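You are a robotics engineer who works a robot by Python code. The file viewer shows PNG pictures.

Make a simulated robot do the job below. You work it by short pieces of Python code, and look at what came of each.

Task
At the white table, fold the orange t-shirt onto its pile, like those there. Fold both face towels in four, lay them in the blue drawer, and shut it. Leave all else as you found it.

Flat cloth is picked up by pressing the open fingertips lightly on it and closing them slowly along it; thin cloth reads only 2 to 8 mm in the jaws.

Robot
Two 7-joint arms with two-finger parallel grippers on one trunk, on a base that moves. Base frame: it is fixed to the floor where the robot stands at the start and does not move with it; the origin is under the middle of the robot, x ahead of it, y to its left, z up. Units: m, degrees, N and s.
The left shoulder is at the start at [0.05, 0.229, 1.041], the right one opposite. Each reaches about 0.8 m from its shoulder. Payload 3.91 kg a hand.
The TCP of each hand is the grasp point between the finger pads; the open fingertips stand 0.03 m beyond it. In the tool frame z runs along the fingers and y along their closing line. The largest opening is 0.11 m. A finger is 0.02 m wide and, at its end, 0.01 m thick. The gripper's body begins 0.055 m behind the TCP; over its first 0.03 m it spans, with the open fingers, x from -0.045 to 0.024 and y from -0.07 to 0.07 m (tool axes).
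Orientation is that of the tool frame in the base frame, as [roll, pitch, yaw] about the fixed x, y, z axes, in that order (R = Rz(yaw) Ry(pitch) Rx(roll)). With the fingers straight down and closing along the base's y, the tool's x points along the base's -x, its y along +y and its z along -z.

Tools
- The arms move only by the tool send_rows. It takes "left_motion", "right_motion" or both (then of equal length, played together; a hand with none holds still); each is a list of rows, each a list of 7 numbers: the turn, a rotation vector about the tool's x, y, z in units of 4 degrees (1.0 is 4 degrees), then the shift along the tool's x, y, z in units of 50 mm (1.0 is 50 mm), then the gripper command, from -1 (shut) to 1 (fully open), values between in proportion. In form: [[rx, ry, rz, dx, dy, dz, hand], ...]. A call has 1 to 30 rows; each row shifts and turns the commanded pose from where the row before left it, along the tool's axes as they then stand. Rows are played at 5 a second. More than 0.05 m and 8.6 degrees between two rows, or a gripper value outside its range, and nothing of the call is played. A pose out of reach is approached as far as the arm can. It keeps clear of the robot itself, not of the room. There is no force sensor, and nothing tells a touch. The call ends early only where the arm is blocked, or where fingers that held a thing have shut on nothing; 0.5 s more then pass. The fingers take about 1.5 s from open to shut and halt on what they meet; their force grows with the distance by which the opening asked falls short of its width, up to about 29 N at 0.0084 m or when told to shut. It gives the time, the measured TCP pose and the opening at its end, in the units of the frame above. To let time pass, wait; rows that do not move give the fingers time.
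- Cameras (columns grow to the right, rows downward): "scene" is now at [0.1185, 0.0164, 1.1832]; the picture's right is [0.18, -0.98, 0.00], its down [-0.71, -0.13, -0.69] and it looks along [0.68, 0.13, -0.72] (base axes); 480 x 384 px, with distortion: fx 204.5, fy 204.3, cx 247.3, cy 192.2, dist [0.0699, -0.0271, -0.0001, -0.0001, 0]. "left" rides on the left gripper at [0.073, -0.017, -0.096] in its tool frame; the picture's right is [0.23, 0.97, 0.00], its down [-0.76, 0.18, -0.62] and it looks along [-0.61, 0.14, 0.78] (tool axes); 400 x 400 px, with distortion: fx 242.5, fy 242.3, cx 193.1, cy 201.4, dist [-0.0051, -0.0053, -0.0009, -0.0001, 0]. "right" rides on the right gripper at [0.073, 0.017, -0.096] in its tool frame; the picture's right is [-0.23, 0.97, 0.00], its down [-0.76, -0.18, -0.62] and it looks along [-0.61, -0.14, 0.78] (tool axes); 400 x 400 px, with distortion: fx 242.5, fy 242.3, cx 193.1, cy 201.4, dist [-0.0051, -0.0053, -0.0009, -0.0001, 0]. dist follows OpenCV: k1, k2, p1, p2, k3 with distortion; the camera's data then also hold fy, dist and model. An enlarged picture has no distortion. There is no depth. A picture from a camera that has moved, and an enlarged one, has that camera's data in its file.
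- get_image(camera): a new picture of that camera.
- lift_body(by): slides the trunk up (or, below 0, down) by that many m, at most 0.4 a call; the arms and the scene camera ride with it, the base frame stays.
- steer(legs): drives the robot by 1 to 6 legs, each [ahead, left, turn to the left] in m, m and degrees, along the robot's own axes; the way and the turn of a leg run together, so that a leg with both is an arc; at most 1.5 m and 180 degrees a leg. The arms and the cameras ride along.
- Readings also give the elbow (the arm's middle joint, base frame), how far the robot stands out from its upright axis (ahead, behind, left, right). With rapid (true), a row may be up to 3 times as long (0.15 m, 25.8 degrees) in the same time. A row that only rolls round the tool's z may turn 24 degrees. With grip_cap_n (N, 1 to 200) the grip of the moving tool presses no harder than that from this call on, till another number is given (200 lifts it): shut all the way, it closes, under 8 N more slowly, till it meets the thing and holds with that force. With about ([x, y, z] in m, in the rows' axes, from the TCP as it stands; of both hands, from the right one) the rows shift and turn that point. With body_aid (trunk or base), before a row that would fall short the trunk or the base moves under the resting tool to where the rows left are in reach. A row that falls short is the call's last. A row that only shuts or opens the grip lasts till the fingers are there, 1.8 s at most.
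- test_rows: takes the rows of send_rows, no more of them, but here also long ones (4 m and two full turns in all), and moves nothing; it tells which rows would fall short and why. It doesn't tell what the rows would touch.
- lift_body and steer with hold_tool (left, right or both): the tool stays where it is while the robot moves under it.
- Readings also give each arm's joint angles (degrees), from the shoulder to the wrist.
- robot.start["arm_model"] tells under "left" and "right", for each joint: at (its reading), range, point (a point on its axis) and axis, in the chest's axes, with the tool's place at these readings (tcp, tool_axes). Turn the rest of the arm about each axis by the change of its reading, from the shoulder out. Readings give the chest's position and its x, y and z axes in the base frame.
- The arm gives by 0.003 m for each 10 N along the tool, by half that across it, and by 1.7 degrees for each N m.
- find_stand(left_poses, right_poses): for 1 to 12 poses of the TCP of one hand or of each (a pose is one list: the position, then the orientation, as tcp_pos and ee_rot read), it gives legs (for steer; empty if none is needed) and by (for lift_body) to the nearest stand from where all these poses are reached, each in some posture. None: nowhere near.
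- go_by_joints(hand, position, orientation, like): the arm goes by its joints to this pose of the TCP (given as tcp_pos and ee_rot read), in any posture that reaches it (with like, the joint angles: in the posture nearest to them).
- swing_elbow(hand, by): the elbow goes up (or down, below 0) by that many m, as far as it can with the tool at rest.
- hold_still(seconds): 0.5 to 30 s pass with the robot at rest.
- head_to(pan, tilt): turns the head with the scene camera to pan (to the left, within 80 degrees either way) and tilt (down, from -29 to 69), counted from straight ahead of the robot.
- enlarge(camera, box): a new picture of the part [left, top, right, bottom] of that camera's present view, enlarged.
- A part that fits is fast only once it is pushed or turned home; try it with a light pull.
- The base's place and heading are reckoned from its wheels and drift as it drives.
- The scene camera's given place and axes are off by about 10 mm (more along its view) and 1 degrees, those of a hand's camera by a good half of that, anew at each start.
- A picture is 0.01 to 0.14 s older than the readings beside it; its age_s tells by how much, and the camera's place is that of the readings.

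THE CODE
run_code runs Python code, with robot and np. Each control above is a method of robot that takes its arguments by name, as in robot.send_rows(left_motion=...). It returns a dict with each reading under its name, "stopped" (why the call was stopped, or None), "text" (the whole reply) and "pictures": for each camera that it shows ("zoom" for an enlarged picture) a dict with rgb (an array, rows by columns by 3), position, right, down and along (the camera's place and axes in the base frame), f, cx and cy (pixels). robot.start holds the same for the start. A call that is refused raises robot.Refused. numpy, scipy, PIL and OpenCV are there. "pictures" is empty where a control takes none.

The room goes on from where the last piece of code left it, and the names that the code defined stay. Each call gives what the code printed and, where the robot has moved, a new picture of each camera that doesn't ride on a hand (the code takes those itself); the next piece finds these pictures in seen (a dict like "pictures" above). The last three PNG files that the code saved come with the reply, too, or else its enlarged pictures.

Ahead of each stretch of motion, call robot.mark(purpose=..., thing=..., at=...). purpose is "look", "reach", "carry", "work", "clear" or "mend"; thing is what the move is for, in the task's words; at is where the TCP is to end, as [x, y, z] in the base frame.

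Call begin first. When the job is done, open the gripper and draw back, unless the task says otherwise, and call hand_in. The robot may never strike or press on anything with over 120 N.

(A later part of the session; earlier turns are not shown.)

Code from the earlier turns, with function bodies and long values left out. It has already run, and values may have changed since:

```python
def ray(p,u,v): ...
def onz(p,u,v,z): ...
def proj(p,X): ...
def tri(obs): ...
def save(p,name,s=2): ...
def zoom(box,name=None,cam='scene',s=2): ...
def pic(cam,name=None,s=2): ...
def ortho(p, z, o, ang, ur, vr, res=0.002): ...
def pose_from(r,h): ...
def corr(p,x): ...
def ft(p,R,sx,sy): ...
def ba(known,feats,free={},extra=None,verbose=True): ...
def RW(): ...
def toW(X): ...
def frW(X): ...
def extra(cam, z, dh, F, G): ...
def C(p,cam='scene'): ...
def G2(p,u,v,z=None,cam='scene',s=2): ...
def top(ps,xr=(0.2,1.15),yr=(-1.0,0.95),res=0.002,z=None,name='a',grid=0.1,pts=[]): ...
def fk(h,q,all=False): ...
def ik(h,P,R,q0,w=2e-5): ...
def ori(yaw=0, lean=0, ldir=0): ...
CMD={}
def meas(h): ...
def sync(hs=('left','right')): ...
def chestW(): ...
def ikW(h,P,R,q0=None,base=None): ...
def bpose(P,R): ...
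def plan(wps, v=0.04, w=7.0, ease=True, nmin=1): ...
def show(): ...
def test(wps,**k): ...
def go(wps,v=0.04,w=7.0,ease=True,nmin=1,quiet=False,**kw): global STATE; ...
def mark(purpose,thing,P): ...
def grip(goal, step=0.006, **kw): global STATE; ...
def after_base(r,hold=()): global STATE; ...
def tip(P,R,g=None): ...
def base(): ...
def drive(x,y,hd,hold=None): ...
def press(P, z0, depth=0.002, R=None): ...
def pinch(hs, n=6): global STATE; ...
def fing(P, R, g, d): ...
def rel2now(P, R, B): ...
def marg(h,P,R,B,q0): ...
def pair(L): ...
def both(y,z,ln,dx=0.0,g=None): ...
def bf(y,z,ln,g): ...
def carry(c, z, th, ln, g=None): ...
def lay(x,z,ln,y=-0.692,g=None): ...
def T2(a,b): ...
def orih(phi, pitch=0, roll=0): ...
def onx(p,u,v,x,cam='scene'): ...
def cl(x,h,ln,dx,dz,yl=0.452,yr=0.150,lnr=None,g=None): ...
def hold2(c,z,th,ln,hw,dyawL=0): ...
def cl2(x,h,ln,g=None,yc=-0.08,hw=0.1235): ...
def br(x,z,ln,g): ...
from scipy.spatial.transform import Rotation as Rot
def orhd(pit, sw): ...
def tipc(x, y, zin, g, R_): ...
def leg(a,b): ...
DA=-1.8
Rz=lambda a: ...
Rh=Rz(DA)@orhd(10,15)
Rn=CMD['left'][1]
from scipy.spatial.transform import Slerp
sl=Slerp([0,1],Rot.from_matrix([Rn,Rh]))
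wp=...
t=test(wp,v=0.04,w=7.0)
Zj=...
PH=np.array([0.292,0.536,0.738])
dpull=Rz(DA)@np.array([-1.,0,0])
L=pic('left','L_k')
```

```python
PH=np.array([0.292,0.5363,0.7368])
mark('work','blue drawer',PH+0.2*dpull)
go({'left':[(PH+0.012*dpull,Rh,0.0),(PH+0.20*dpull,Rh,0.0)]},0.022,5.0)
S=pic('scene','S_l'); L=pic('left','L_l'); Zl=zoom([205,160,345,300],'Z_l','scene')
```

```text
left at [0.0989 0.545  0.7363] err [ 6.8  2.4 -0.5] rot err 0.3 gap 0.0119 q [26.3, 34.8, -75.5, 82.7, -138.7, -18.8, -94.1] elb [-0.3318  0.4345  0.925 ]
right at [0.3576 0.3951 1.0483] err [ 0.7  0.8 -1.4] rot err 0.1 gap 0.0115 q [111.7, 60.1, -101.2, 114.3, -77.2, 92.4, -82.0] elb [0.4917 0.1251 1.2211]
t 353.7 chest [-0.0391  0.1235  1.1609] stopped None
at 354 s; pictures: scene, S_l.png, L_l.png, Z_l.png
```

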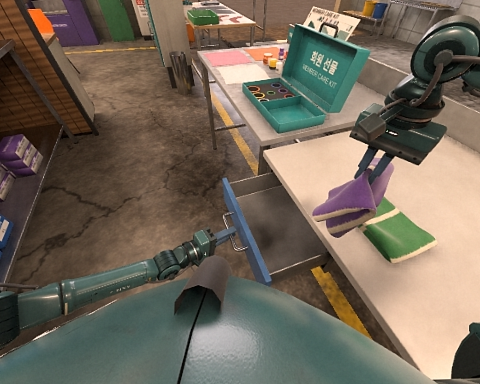

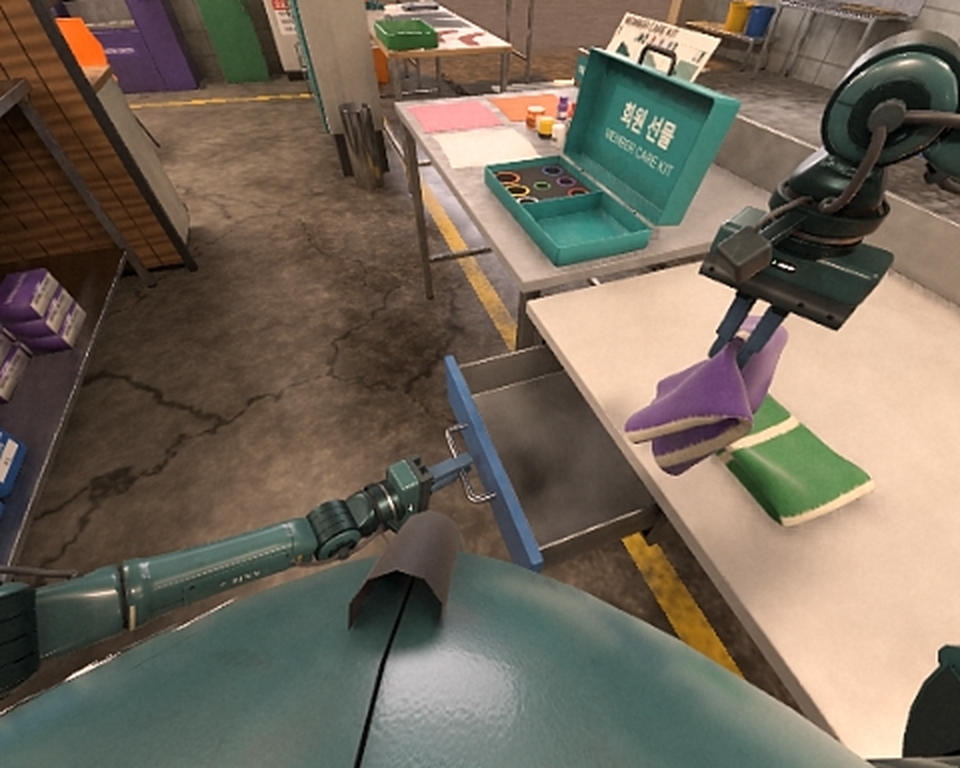

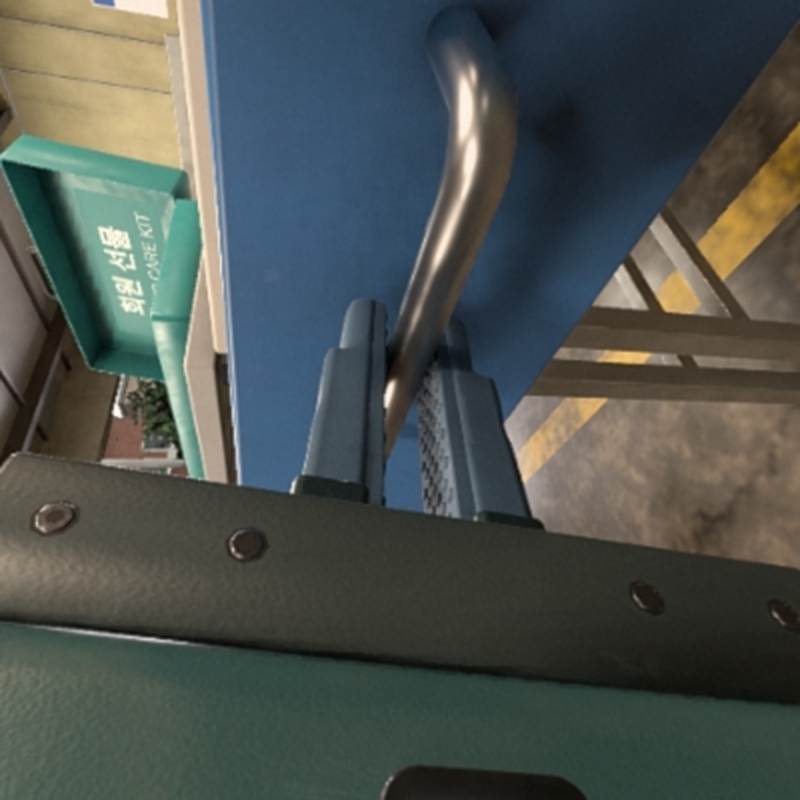

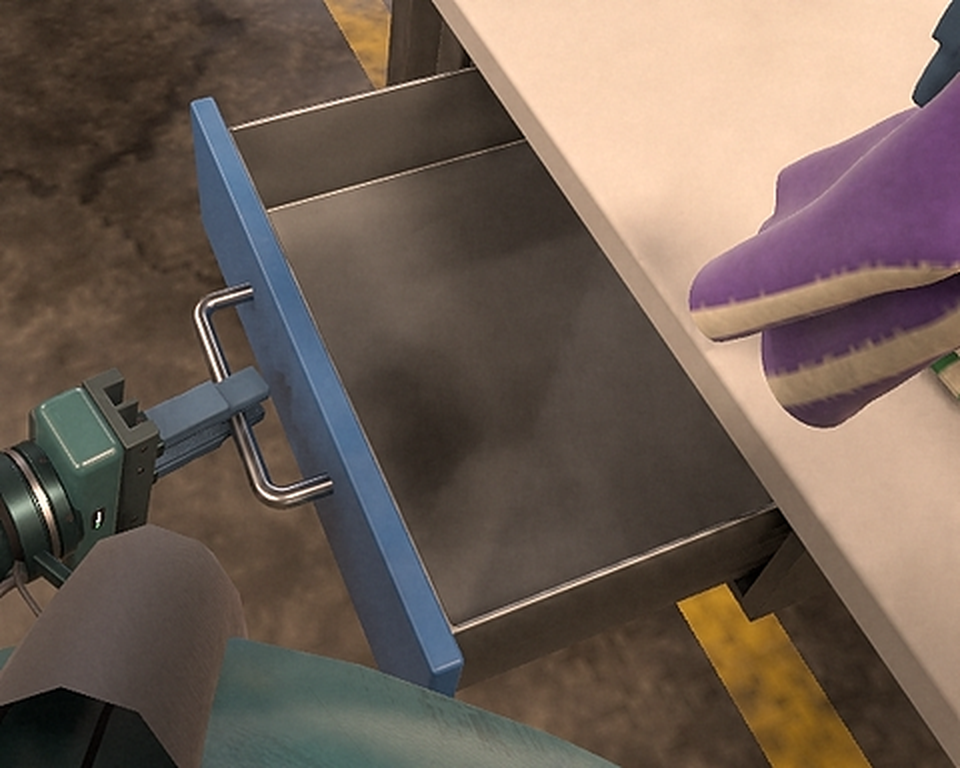

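```python
print('panel top',G2(Zl,192,102,0.784),G2(Zl,213,98,0.784),G2(Zl,437,672,0.784),G2(Zl,463,662,0.784))
for z in (0.76,0.77,0.775):
    print(z,'far rim',G2(Zl,232,131,z),G2(Zl,475,68,z),'near rim',G2(Zl,453,630,z),G2(Zl,775,507,z))
for z in (0.665,0.67,0.68,0.69):
    print(z,'far floor',G2(Zl,270,211,z),G2(Zl,524,141,z))
mark('work','blue drawer',PH+0.29*dpull)
go({'left':[(PH+0.208*dpull,Rh,0.0)]},0.01,5.0)
```

```text
panel top [0.1533 0.7388 0.784 ] [0.1674 0.7371 0.784 ] [0.1379 0.3504 0.784 ] [0.1508 0.3497 0.784 ]
0.76 far rim [0.1756 0.7259 0.76  ] [0.3579 0.7189 0.76  ] near rim [0.1595 0.371  0.76  ] [0.3449 0.3619 0.76  ]
0.77 far rim [0.1727 0.7167 0.77  ] [0.3518 0.7099 0.77  ] near rim [0.1569 0.3682 0.77  ] [0.339  0.3592 0.77  ]
0.775 far rim [0.1712 0.7121 0.775 ] [0.3487 0.7054 0.775 ] near rim [0.1556 0.3668 0.775 ] [0.336  0.3579 0.775 ]
0.665 far floor [0.2008 0.7249 0.665 ] [0.4126 0.7157 0.665 ]
0.67 far floor [0.1994 0.721  0.67  ] [0.4095 0.7118 0.67  ]
0.68 far floor [0.1965 0.7132 0.68  ] [0.4034 0.7042 0.68  ]
0.69 far floor [0.1937 0.7054 0.69  ] [0.3973 0.6965 0.69  ]
left at [0.0907 0.5454 0.7361] err [ 6.6  2.6 -0.7] rot err 0.3 gap 0.0119 q [26.1, 36.1, -75.7, 83.4, -138.8, -19.5, -93.8] elb [-0.338   0.4337  0.9281]
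right at [0.3575 0.395  1.0483] err [ 0.7  0.7 -1.4] rot err 0.1 gap 0.0115 q [111.7, 60.0, -101.2, 114.3, -77.2, 92.4, -82.0] elb [0.4917 0.1251 1.2211]
t 354.6 chest [-0.0391  0.1235  1.1609] stopped None
at 355 s; pictures: scene
```

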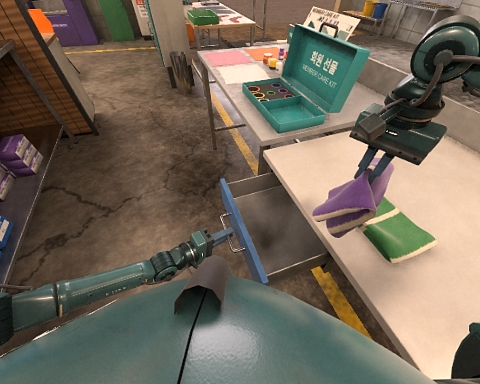

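```python
P1=PH+0.208*dpull+np.array([0,0.001,0])
dp2=Rz(-2.4)@np.array([-1.,0,0])
go({'left':[(P1+0.066*dp2,Rh,0.0)]},0.011,5.0,ease=False)
S=pic('scene','S_m'); Zl=zoom([185,160,345,300],'Z_m','scene')
```

```text
left at [0.0254 0.5479 0.7361] err [ 7.2  1.4 -0.7] rot err 0.3 gap 0.0119 q [25.3, 45.7, -78.5, 87.2, -140.0, -25.9, -90.5] elb [-0.3831  0.4341  0.9539]
right at [0.3574 0.395  1.0484] err [ 0.6  0.7 -1.3] rot err 0.1 gap 0.0115 q [111.7, 60.1, -101.2, 114.3, -77.2, 92.4, -82.0] elb [0.4917 0.1251 1.2211]
t 356.4 chest [-0.0393  0.1234  1.1609] stopped None
at 356 s; pictures: scene, S_m.png, Z_m.png
```

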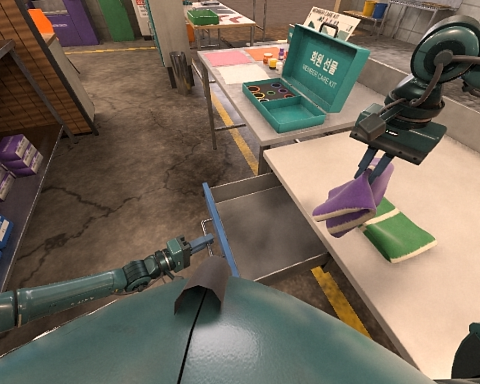

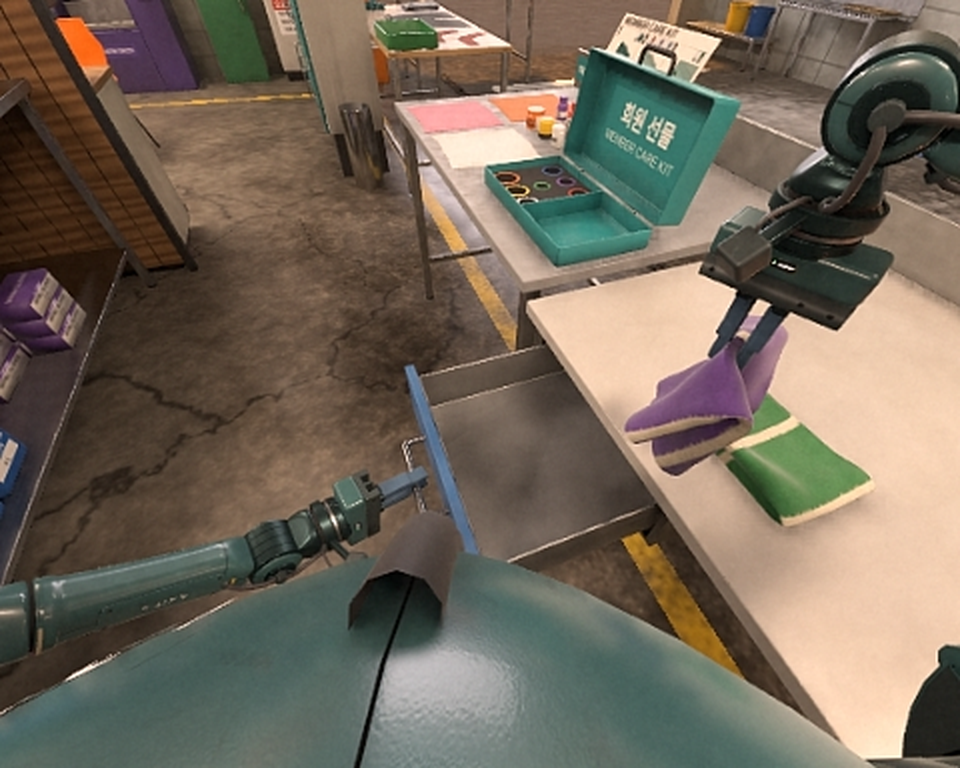

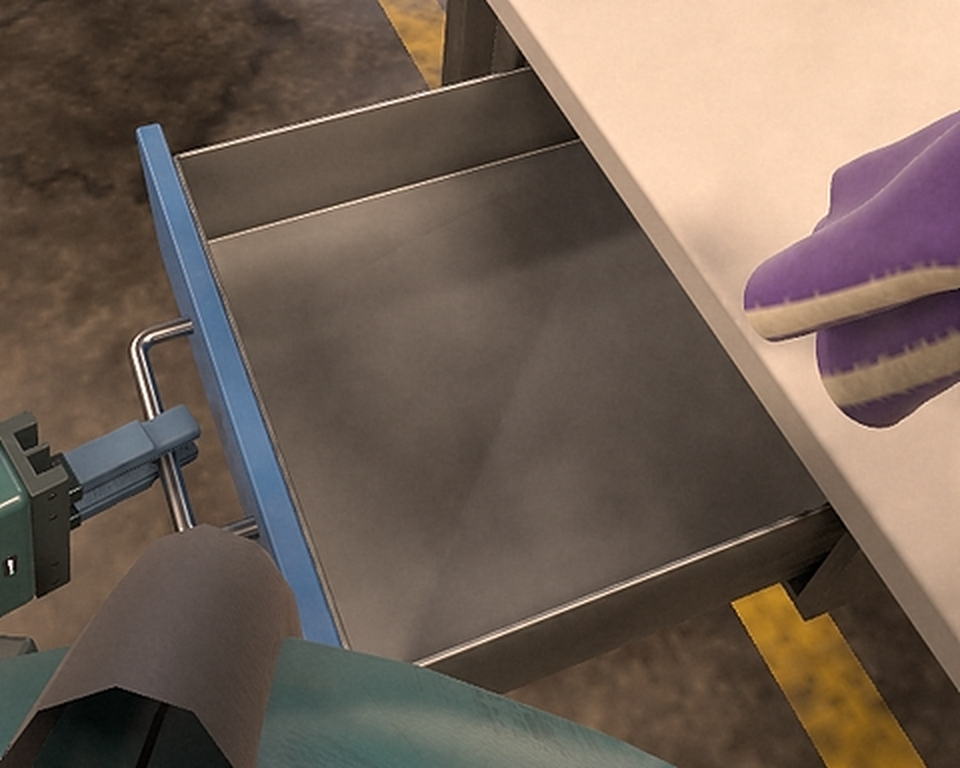

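```python
DY=-2.4
def oD(lean,yaw=0): return ori(DY+yaw,lean,90+DY+yaw)
Lp=meas('left')[0].copy(); Lp=Lp+0.001*dp2
Lw=(Lp,Rh,0.0)
seq=[tip([0.285,0.485,1.005],oD(7,16),0.0),tip([0.232,0.575,0.955],oD(16,6),0.0),tip([0.222,0.615,0.895],oD(23,1),0.0),tip([0.222,0.628,0.845],oD(26),0.0)]
wp={'right':seq,'left':[Lw]*len(seq)}
t=test(wp,v=0.028,w=5.0); print(t[:300])
if 'every row' in t:
    mark('carry','purple face towel',tip([0.222,0.60,0.685],oD(26),0.0)[0])
    go(wp,0.028,5.0)
    S=pic('scene','S_n'); R=pic('right','R_n'); Zn=zoom([195,140,325,270],'Z_n','scene')
```

```text
15 rows: every row is in reach
every row is in reach
left at [0.0254 0.5479 0.7361] err [ 1. -0.  0.] rot err 0.3 gap 0.0115 q [25.2, 45.6, -78.5, 86.9, -140.0, -25.9, -90.5] elb [-0.3818  0.4334  0.9541]
right at [0.2206 0.6141 0.872 ] err [-0.8 -0.8  0. ] rot err 0.3 gap 0.0112 q [88.3, 21.8, -109.5, 87.6, -113.9, 53.0, -33.3] elb [0.3959 0.3111 1.146 ]
t 360.1 chest [-0.0402  0.1228  1.1615] stopped None
at 361 s; pictures: scene, S_n.png, R_n.png, Z_n.png
```

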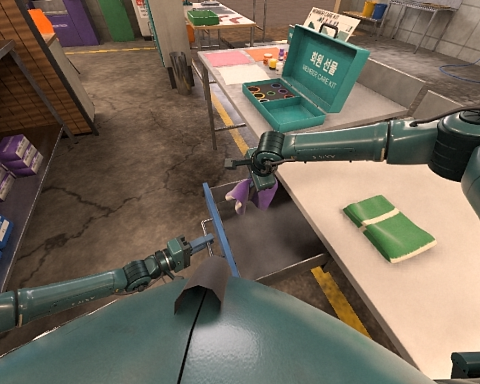

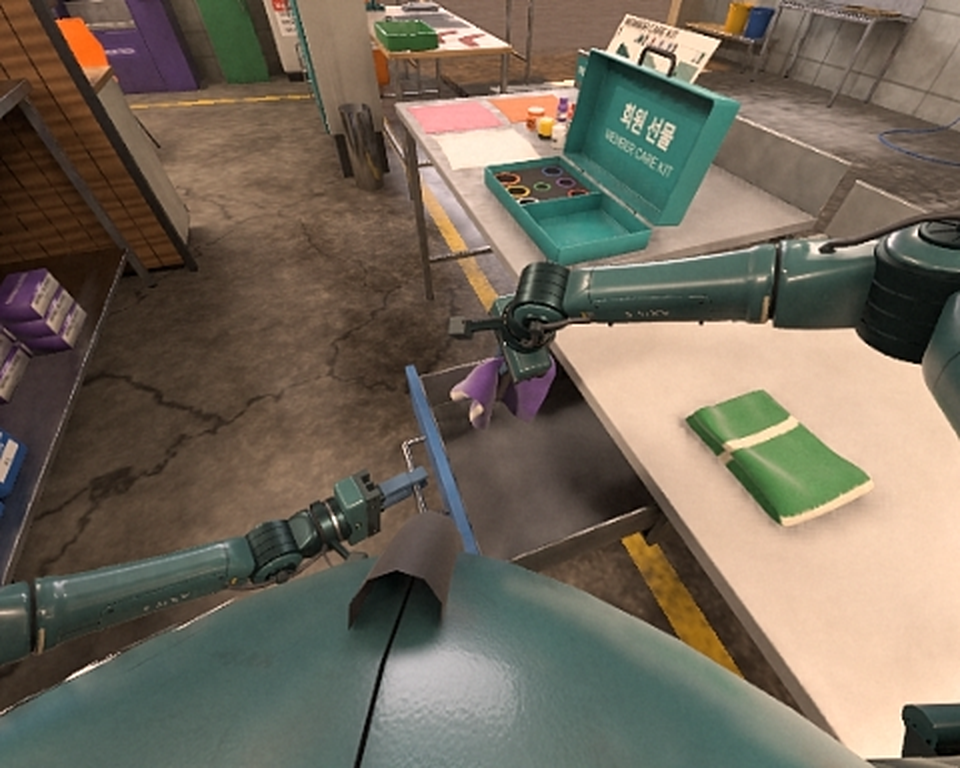

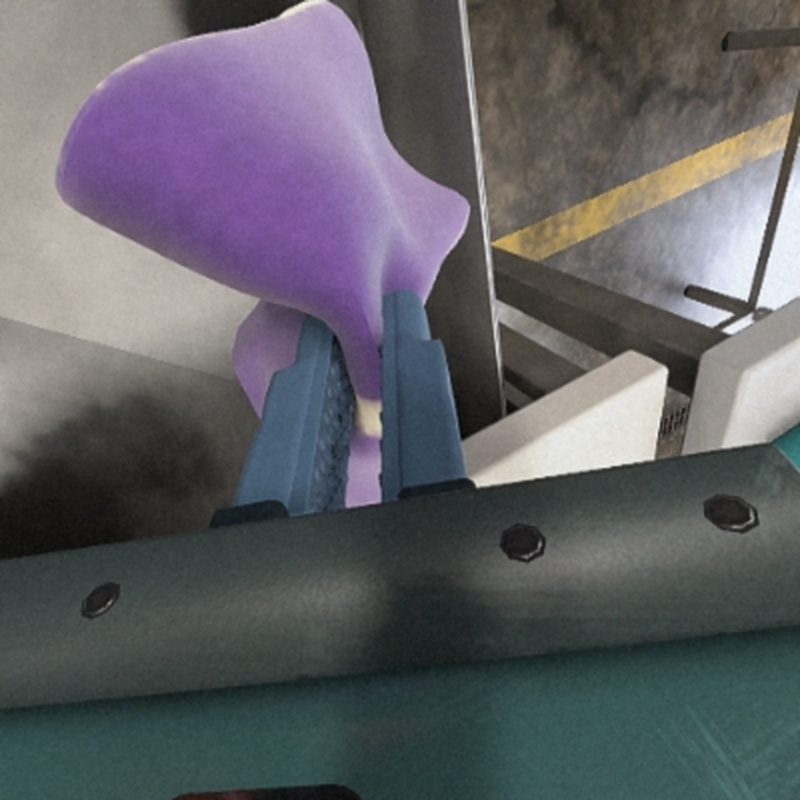

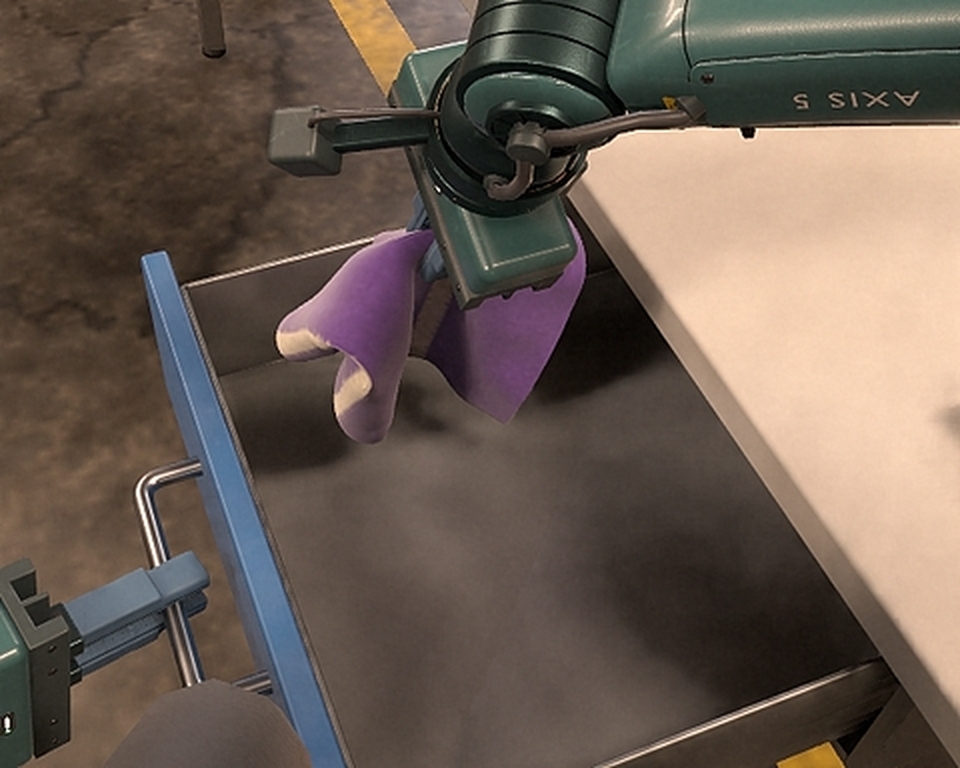

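```python
tp=meas('right')[0]+0.03*meas('right')[1][:,2]; print(tp)
for nm,uv in dict(A=(503,421),B=(372,442),C=(280,340),D=(370,385),mid=(425,357),E=(585,262)).items():
    print(nm,[(G2(Zn,*uv,z).round(3).tolist(),round(float(np.linalg.norm(G2(Zn,*uv,z)-tp)),3)) for z in (0.70,0.72,0.74,0.77,0.80)])
print('C',T2((Zn,281,335),(R,322,3,'right')))
print('D',T2((Zn,368,385),(R,62,160,'right')))
Zr=zoom([0,0,400,300],'Zr_n','right')
```

```text
[0.2211 0.6273 0.8451]
A [([0.261, 0.601, 0.7], 0.153), ([0.253, 0.589, 0.72], 0.135), ([0.245, 0.576, 0.74], 0.119), ([0.233, 0.557, 0.77], 0.103), ([0.221, 0.539, 0.8], 0.1)]
B [([0.179, 0.618, 0.7], 0.151), ([0.174, 0.605, 0.72], 0.136), ([0.168, 0.592, 0.74], 0.123), ([0.16, 0.572, 0.77], 0.111), ([0.152, 0.552, 0.8], 0.111)]
C [([0.154, 0.717, 0.7], 0.183), ([0.149, 0.701, 0.72], 0.162), ([0.145, 0.684, 0.74], 0.142), ([0.138, 0.66, 0.77], 0.117), ([0.131, 0.635, 0.8], 0.101)]
D [([0.195, 0.659, 0.7], 0.151), ([0.189, 0.645, 0.72], 0.13), ([0.183, 0.631, 0.74], 0.112), ([0.174, 0.609, 0.77], 0.09), ([0.165, 0.587, 0.8], 0.082)]
mid [([0.237, 0.667, 0.7], 0.151), ([0.23, 0.653, 0.72], 0.128), ([0.222, 0.638, 0.74], 0.106), ([0.211, 0.616, 0.77], 0.077), ([0.201, 0.594, 0.8], 0.06)]
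E [([0.376, 0.703, 0.7], 0.226), ([0.364, 0.687, 0.72], 0.199), ([0.353, 0.672, 0.74], 0.174), ([0.335, 0.648, 0.77], 0.138), ([0.317, 0.624, 0.8], 0.106)]
C (array([0.1443, 0.6752, 0.7546]), 0.0011)
D (array([0.1596, 0.5768, 0.8153]), 0.0003)
at 361 s; pictures: Zr_n.png
```

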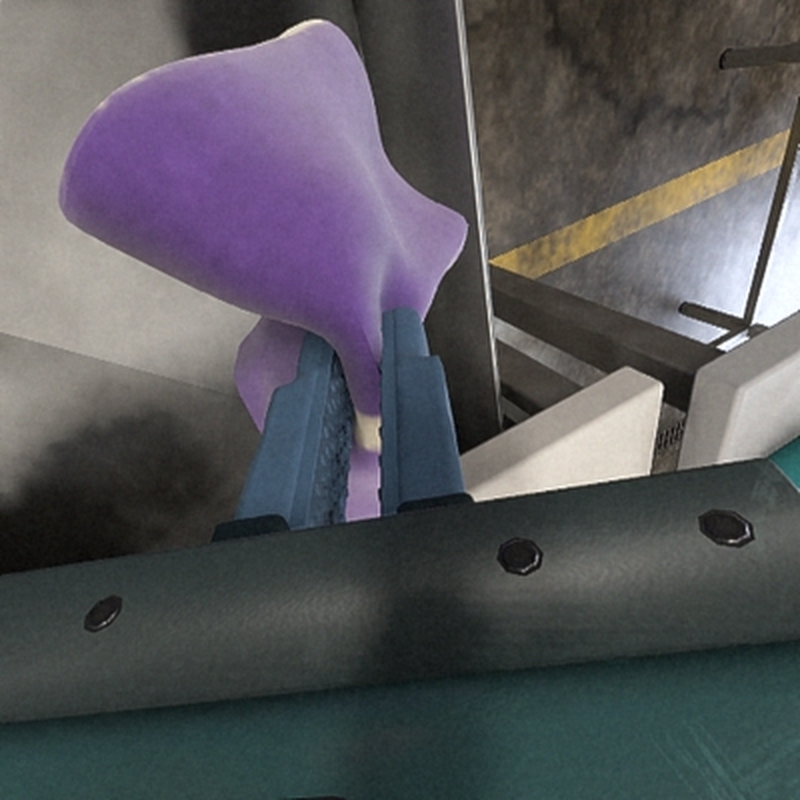

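```python
seq=[tip([0.222,0.618,0.813],oD(30),0.0),tip([0.221,0.585,0.798],oD(33),0.0),tip([0.220,0.55,0.776],oD(33),0.0),tip([0.218,0.52,0.748],oD(28),0.0)]
wp={'right':seq}
t=test(wp,v=0.016,w=5.0); print(t[:300])
if 'every row' in t:
    mark('carry','purple face towel',tip([0.214,0.43,0.688],oD(-4),0.0)[0])
    go(wp,0.016,5.0)
    S=pic('scene','S_o'); R=pic('right','R_o'); Zo=zoom([195,160,325,290],'Z_o','scene')
```

```text
12 rows: every row is in reach
every row is in reach
left at [0.0254 0.5479 0.7361] err [ 1. -0.  0.] rot err 0.3 gap 0.0119 q [25.2, 45.6, -78.4, 87.0, -140.0, -25.9, -90.6] elb [-0.3818  0.4334  0.9541]
right at [0.2168 0.5054 0.7742] err [-0.6 -0.5 -0.3] rot err 0.2 gap 0.0112 q [76.5, 31.2, -116.1, 105.1, -143.7, 52.4, -11.2] elb [0.4278 0.2652 1.088 ]
t 363.6 chest [-0.0402  0.1227  1.161 ] stopped None
at 364 s; pictures: scene, S_o.png, R_o.png, Z_o.png
```

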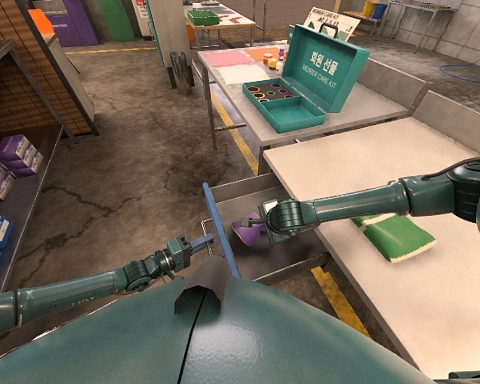

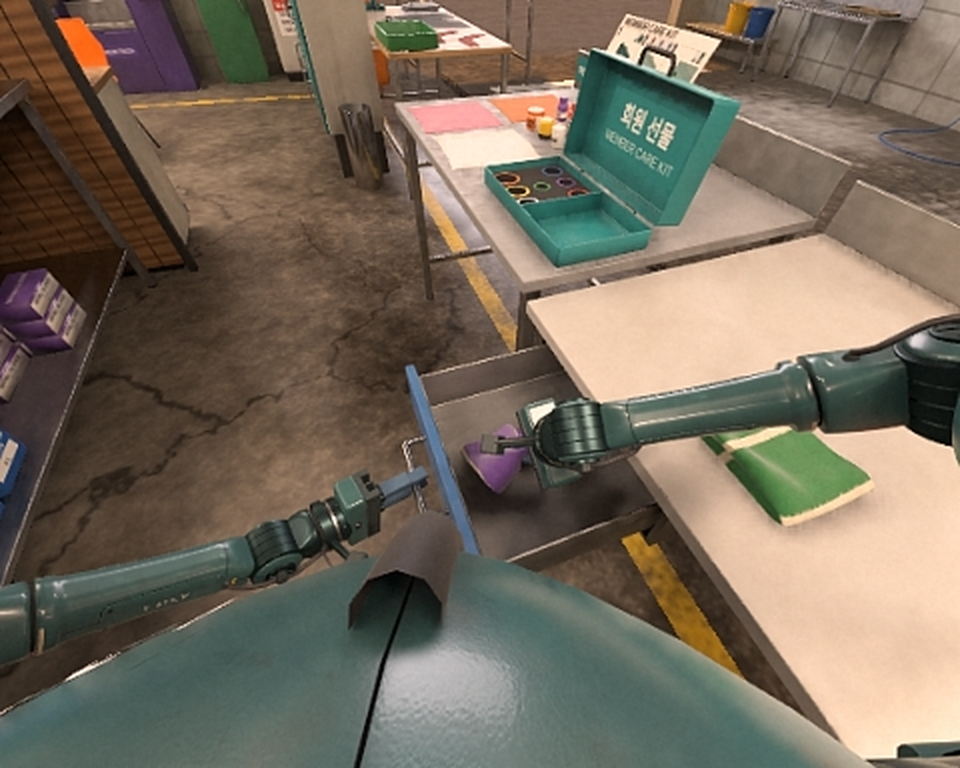

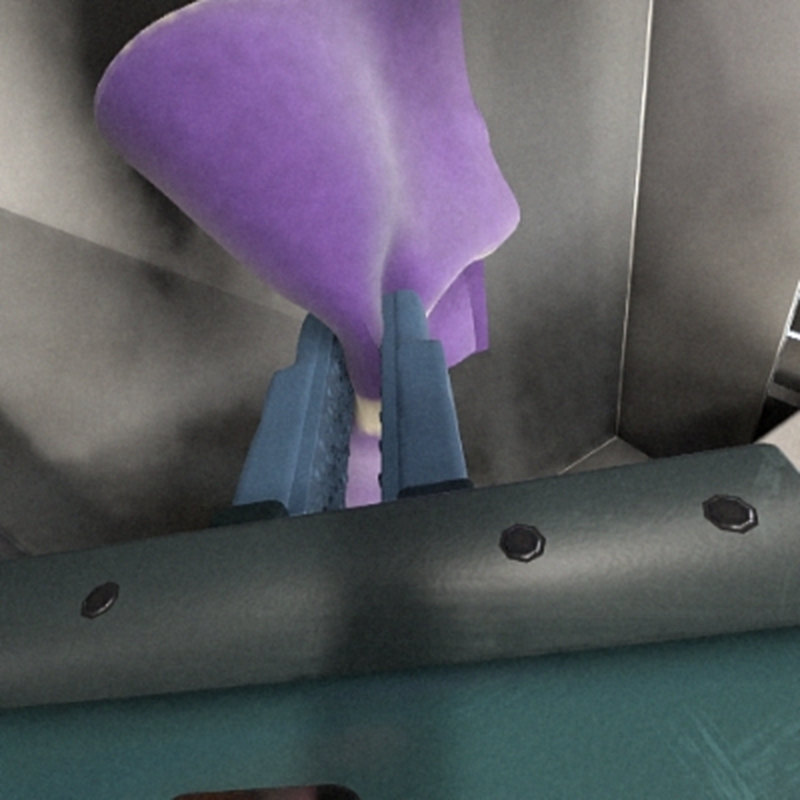

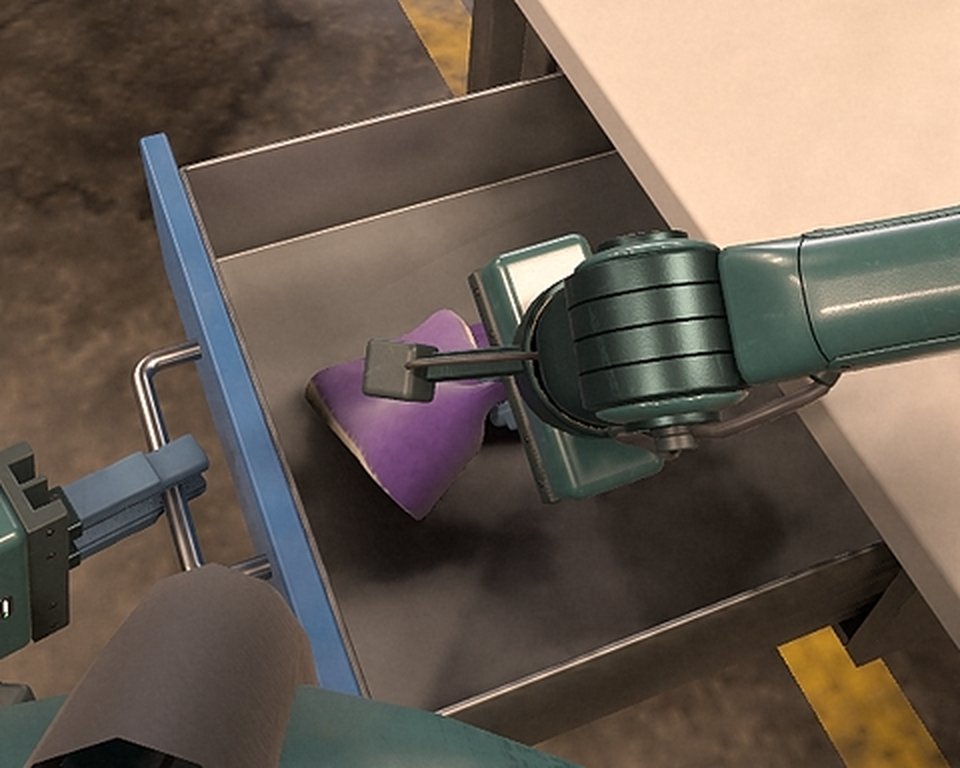

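```python
for z in (0.665,0.67,0.675,0.68):
    print(z,'R',G2(R,652,2,z,'right')[:2],G2(R,618,436,z,'right')[:2],'Z',G2(Zo,217,261,z)[:2],G2(Zo,615,153,z)[:2])
for z in (0.76,0.765,0.77,0.775):
    print(z,'R rim',G2(R,797,300,z,'right')[:2],G2(R,766,400,z,'right')[:2],'Z',G2(Zo,182,169,z)[:2],G2(Zo,560,73,z)[:2],'near',G2(Zo,440,712,z)[:2],G2(Zo,880,543,z)[:2])
print('corner seen',G2(R,487,350,0.677,'right'),G2(R,486,262,0.677,'right'),G2(Zo,308,385,0.69))
print(T2((R,519,213,'right'),(Zo,445,311)))
```

```text
0.665 R [0.1799 0.7303] [0.4646 0.7203] Z [0.1118 0.7294] [0.4128 0.7149]
0.67 R [0.1791 0.7242] [0.4568 0.7144] Z [0.1111 0.7254] [0.4097 0.7111]
0.675 R [0.1783 0.718 ] [0.4489 0.7085] Z [0.1103 0.7215] [0.4067 0.7073]
0.68 R [0.1775 0.7119] [0.4411 0.7027] Z [0.1096 0.7175] [0.4036 0.7034]
0.76 R rim [0.3047 0.724 ] [0.3677 0.7224] Z [0.0994 0.7315] [0.3573 0.7203] near [0.1119 0.3738] [0.3438 0.3629]
0.765 R rim [0.2974 0.7127] [0.3574 0.7112] Z [0.0986 0.7268] [0.3542 0.7158] near [0.111  0.3724] [0.3408 0.3616]
0.77 R rim [0.29   0.7014] [0.3471 0.7   ] Z [0.0979 0.7222] [0.3511 0.7112] near [0.1102 0.3709] [0.3378 0.3602]
0.775 R rim [0.2827 0.6901] [0.3368 0.6888] Z [0.0971 0.7175] [0.348  0.7067] near [0.1093 0.3695] [0.3349 0.3589]
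corner seen [0.305  0.6027 0.677 ] [0.256  0.6103 0.677 ] [0.1298 0.5983 0.69  ]
(array([0.2153, 0.5916, 0.7288]), 0.0001)
at 364 s; pictures: none, as the robot has not moved
```

```python
seq=[tip([0.217,0.485,0.718],oD(19),0.0),tip([0.216,0.455,0.699],oD(7),0.0),tip([0.215,0.433,0.689],oD(-1),0.0),tip([0.214,0.419,0.684],oD(-5),0.0)]
wp={'right':seq}
t=test(wp,v=0.016,w=5.0); print(t[:300])
if 'every row' in t:
    go(wp,0.016,5.0)
    S=pic('scene','S_p'); R=pic('right','R_p'); Zp=zoom([195,160,325,290],'Z_p','scene')
```

```text
9 rows: every row is in reach
every row is in reach
left at [0.0254 0.5479 0.7361] err [ 1. -0.  0.] rot err 0.3 gap 0.0119 q [25.2, 45.6, -78.4, 87.0, -140.0, -25.9, -90.5] elb [-0.3818  0.4334  0.9541]
right at [0.2135 0.423  0.7173] err [-0.6  1.4  3.4] rot err 0.4 gap 0.0115 q [75.7, 25.5, -120.4, 95.0, -104.4, 58.4, -34.4] elb [0.4072 0.2866 1.0801]
t 365.9 chest [-0.0406  0.1225  1.1611] stopped None
at 366 s; pictures: scene, S_p.png, R_p.png, Z_p.png
```

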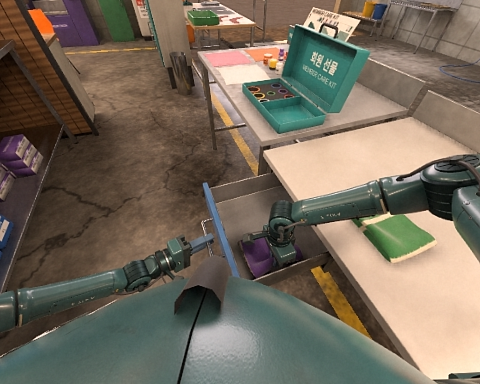

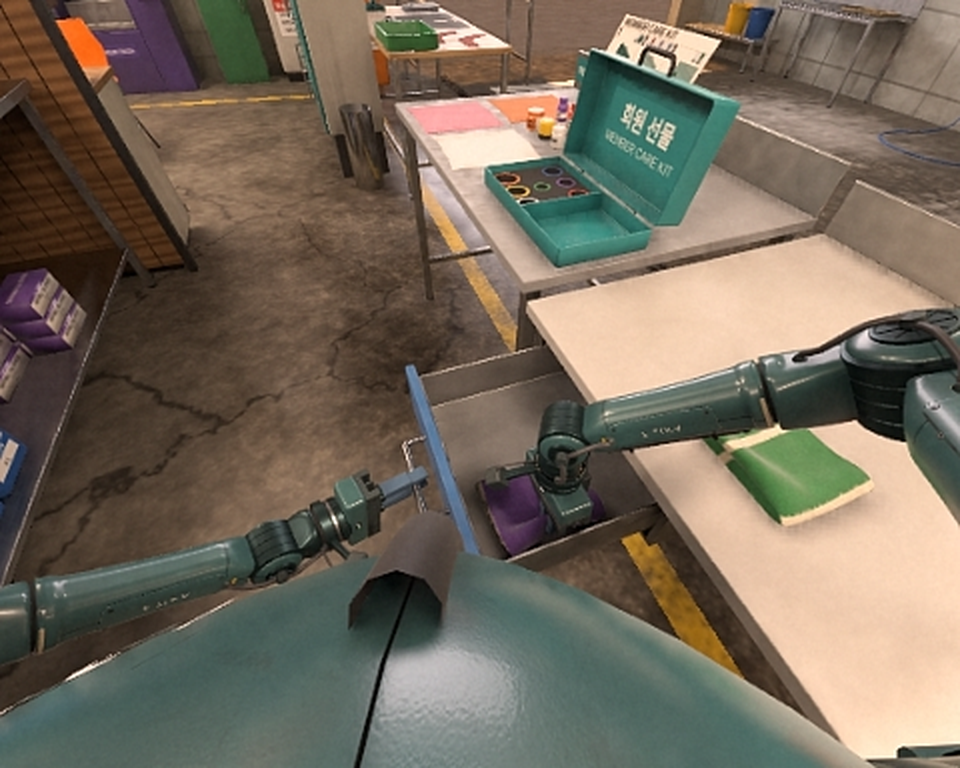

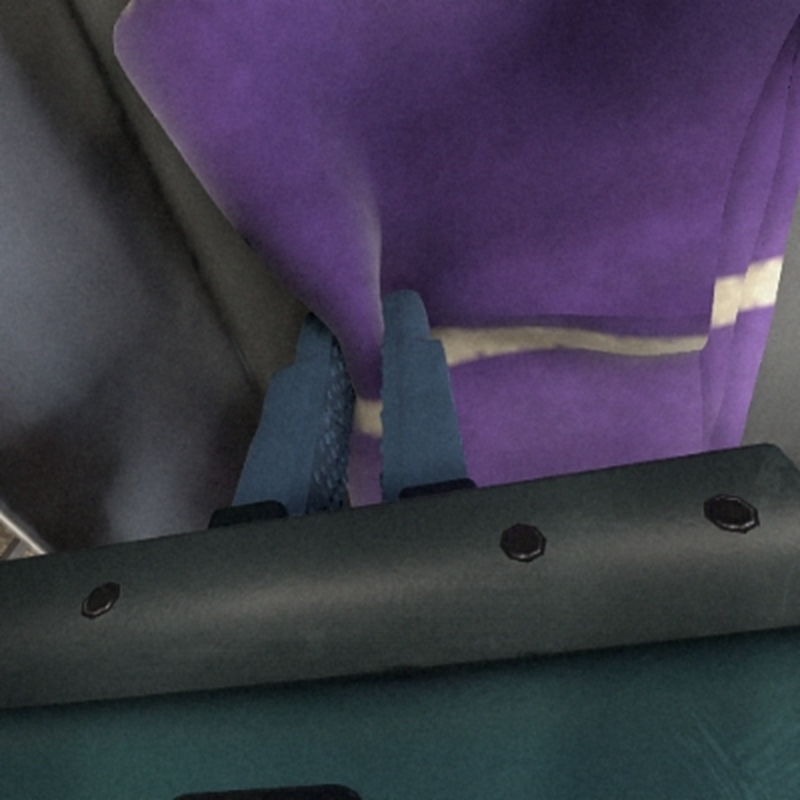

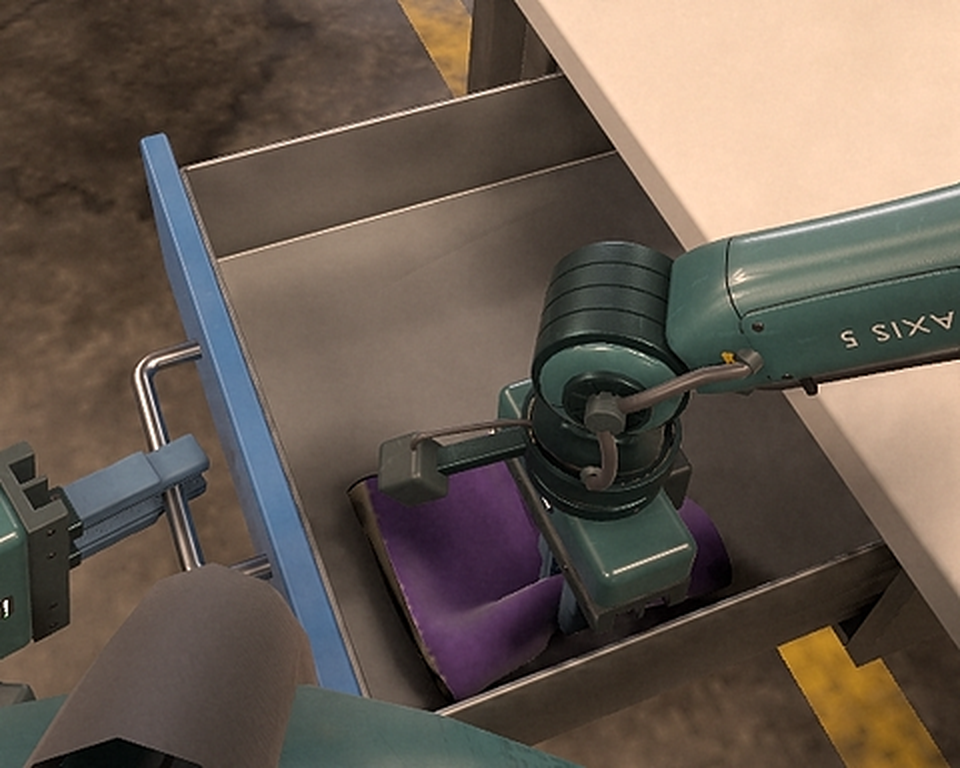

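```python
seq=[tip([0.214,0.419,0.689],oD(-5),0.018),tip([0.214,0.420,0.690],oD(-4),0.032),tip([0.214,0.421,0.691],oD(-3),0.044),tip([0.214,0.422,0.700],oD(-2),0.048),tip([0.214,0.422,0.73],oD(0),0.05),tip([0.215,0.42,0.79],oD(0),0.052),tip([0.235,0.405,0.86],oD(0),0.052)]
wp={'right':seq}
t=test(wp,v=0.022,w=5.0); print(t[:300])
if 'every row' in t:
    mark('clear','purple face towel',seq[-1][0])
    go({'right':seq[:3]},0.02,5.0,ease=False,nmin=3)
    go({'right':seq[3:]},0.028,5.0)
    S=pic('scene','S_q'); R=pic('right','R_q'); Zq=zoom([215,190,335,300],'Z_q','scene')
```

```text
12 rows: every row is in reach
every row is in reach
left at [0.0254 0.5479 0.7361] err [ 1. -0.  0.] rot err 0.3 gap 0.0115 q [25.2, 45.6, -78.4, 87.0, -140.0, -25.9, -90.6] elb [-0.3818  0.4334  0.9541]
right at [0.2133 0.4226 0.7209] err [-0.8  0.  -0.1] rot err 0.4 gap 0.0444 q [76.2, 26.2, -120.6, 96.8, -106.4, 58.0, -32.6] elb [0.4092 0.2843 1.0829]
t 366.8 chest [-0.0402  0.1226  1.1607] stopped None
left at [0.0254 0.5479 0.7361] err [ 1. -0.  0.] rot err 0.3 gap 0.0119 q [25.2, 45.7, -78.4, 87.2, -139.9, -25.9, -90.6] elb [-0.3827  0.4331  0.9531]
right at [0.2347 0.4045 0.8902] err [-0.3 -0.5  0.2] rot err 0.5 gap 0.0522 q [96.5, 40.8, -113.5, 120.5, -95.8, 70.5, -31.4] elb [0.4603 0.2304 1.1799]
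t 368.8 chest [-0.0401  0.1226  1.16  ] stopped None
at 369 s; pictures: scene, S_q.png, R_q.png, Z_q.png
```

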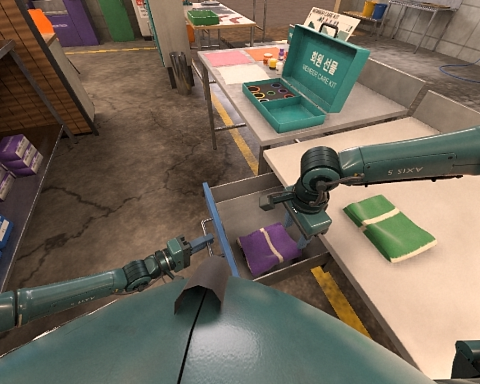

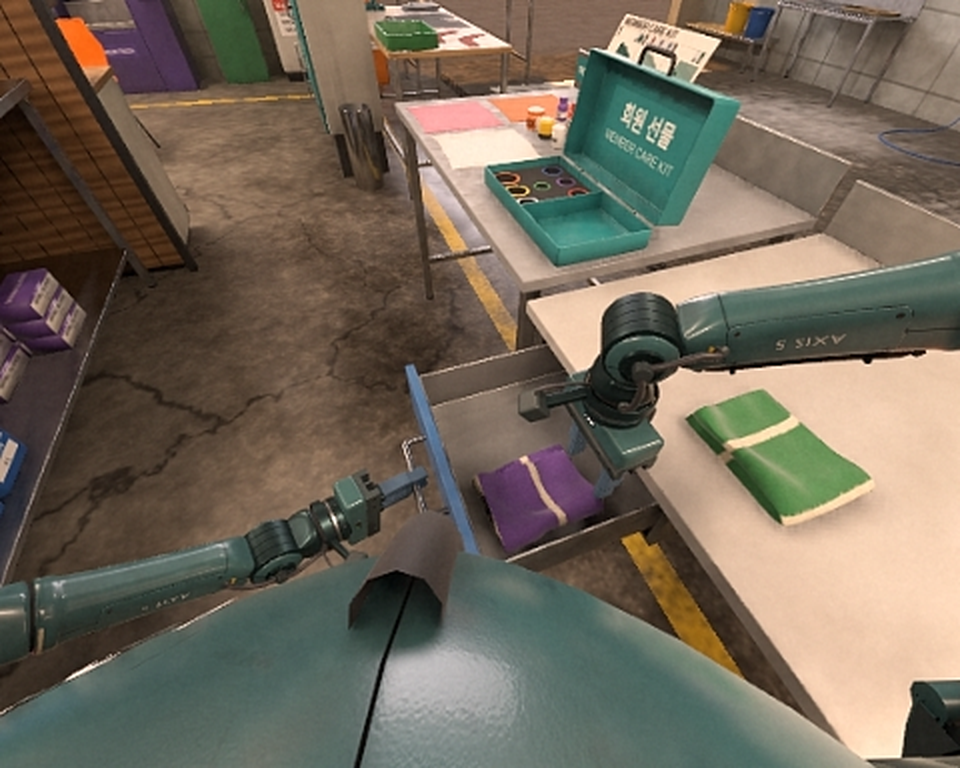

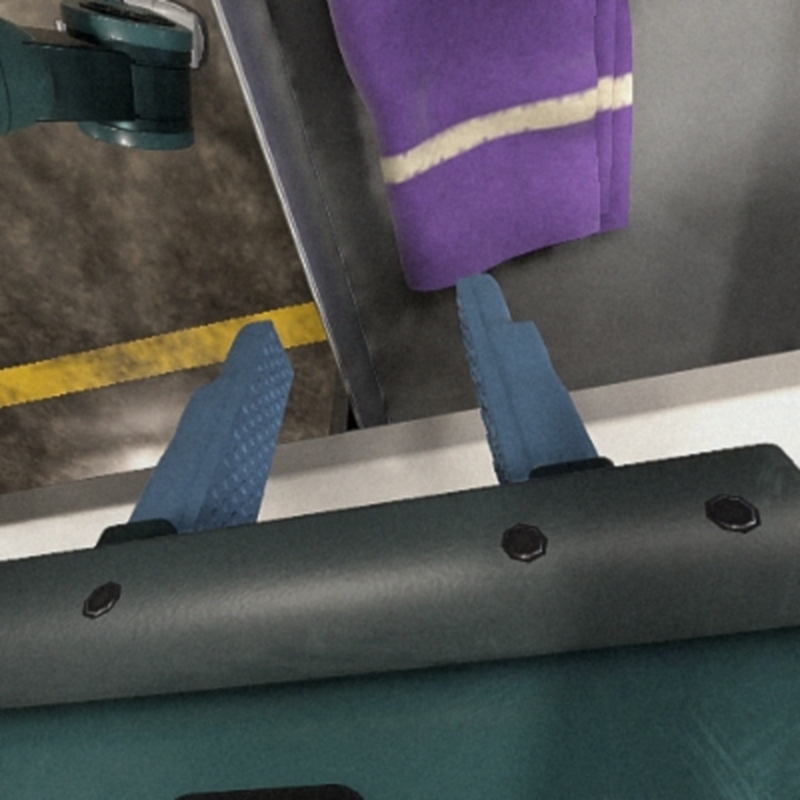

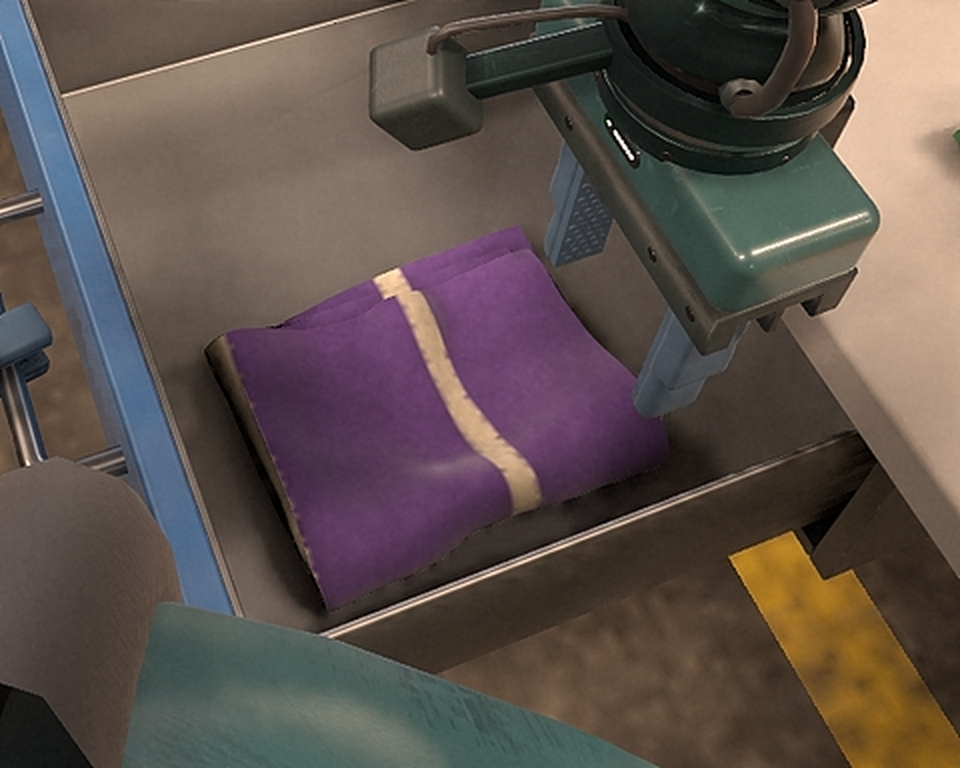

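```python
print('purple: free corners',G2(Zq,521,227,0.677),G2(Zq,206,350,0.682),G2(Zq,398,268,0.678),'top edge',G2(Zq,528,250,0.686),G2(Zq,410,291,0.69))
print('loop',G2(Zq,328,610,0.695),G2(Zq,520,513,0.69),G2(Zq,665,462,0.69))
print(T2((R,632,90,'right'),(Zq,386,272)),T2((R,628,226,'right'),(Zq,521,228)),T2((R,386,171,'right'),(Zq,528,510)))
Zg=zoom([335,185,445,273],'Z_g','scene')
top([S],name='top_q',xr=(0.3,0.7),yr=(0.15,0.6),z=0.83,res=0.0007,grid=0.05)
```

```text
purple: free corners [0.3049 0.5459 0.677 ] [0.1264 0.5403 0.682 ] [0.234  0.5479 0.678 ] top edge [0.2972 0.5277 0.686 ] [0.2295 0.5275 0.69  ]
loop [0.1274 0.4011 0.695 ] [0.2243 0.4078 0.69  ] [0.2971 0.403  0.69  ]
(array([0.2307, 0.5523, 0.6691]), 0.0006) (array([0.3173, 0.5601, 0.6487]), 0.0001) (array([0.2328, 0.4109, 0.6787]), 0.0008)
at 369 s; pictures: Z_g.png, top_q.png
```

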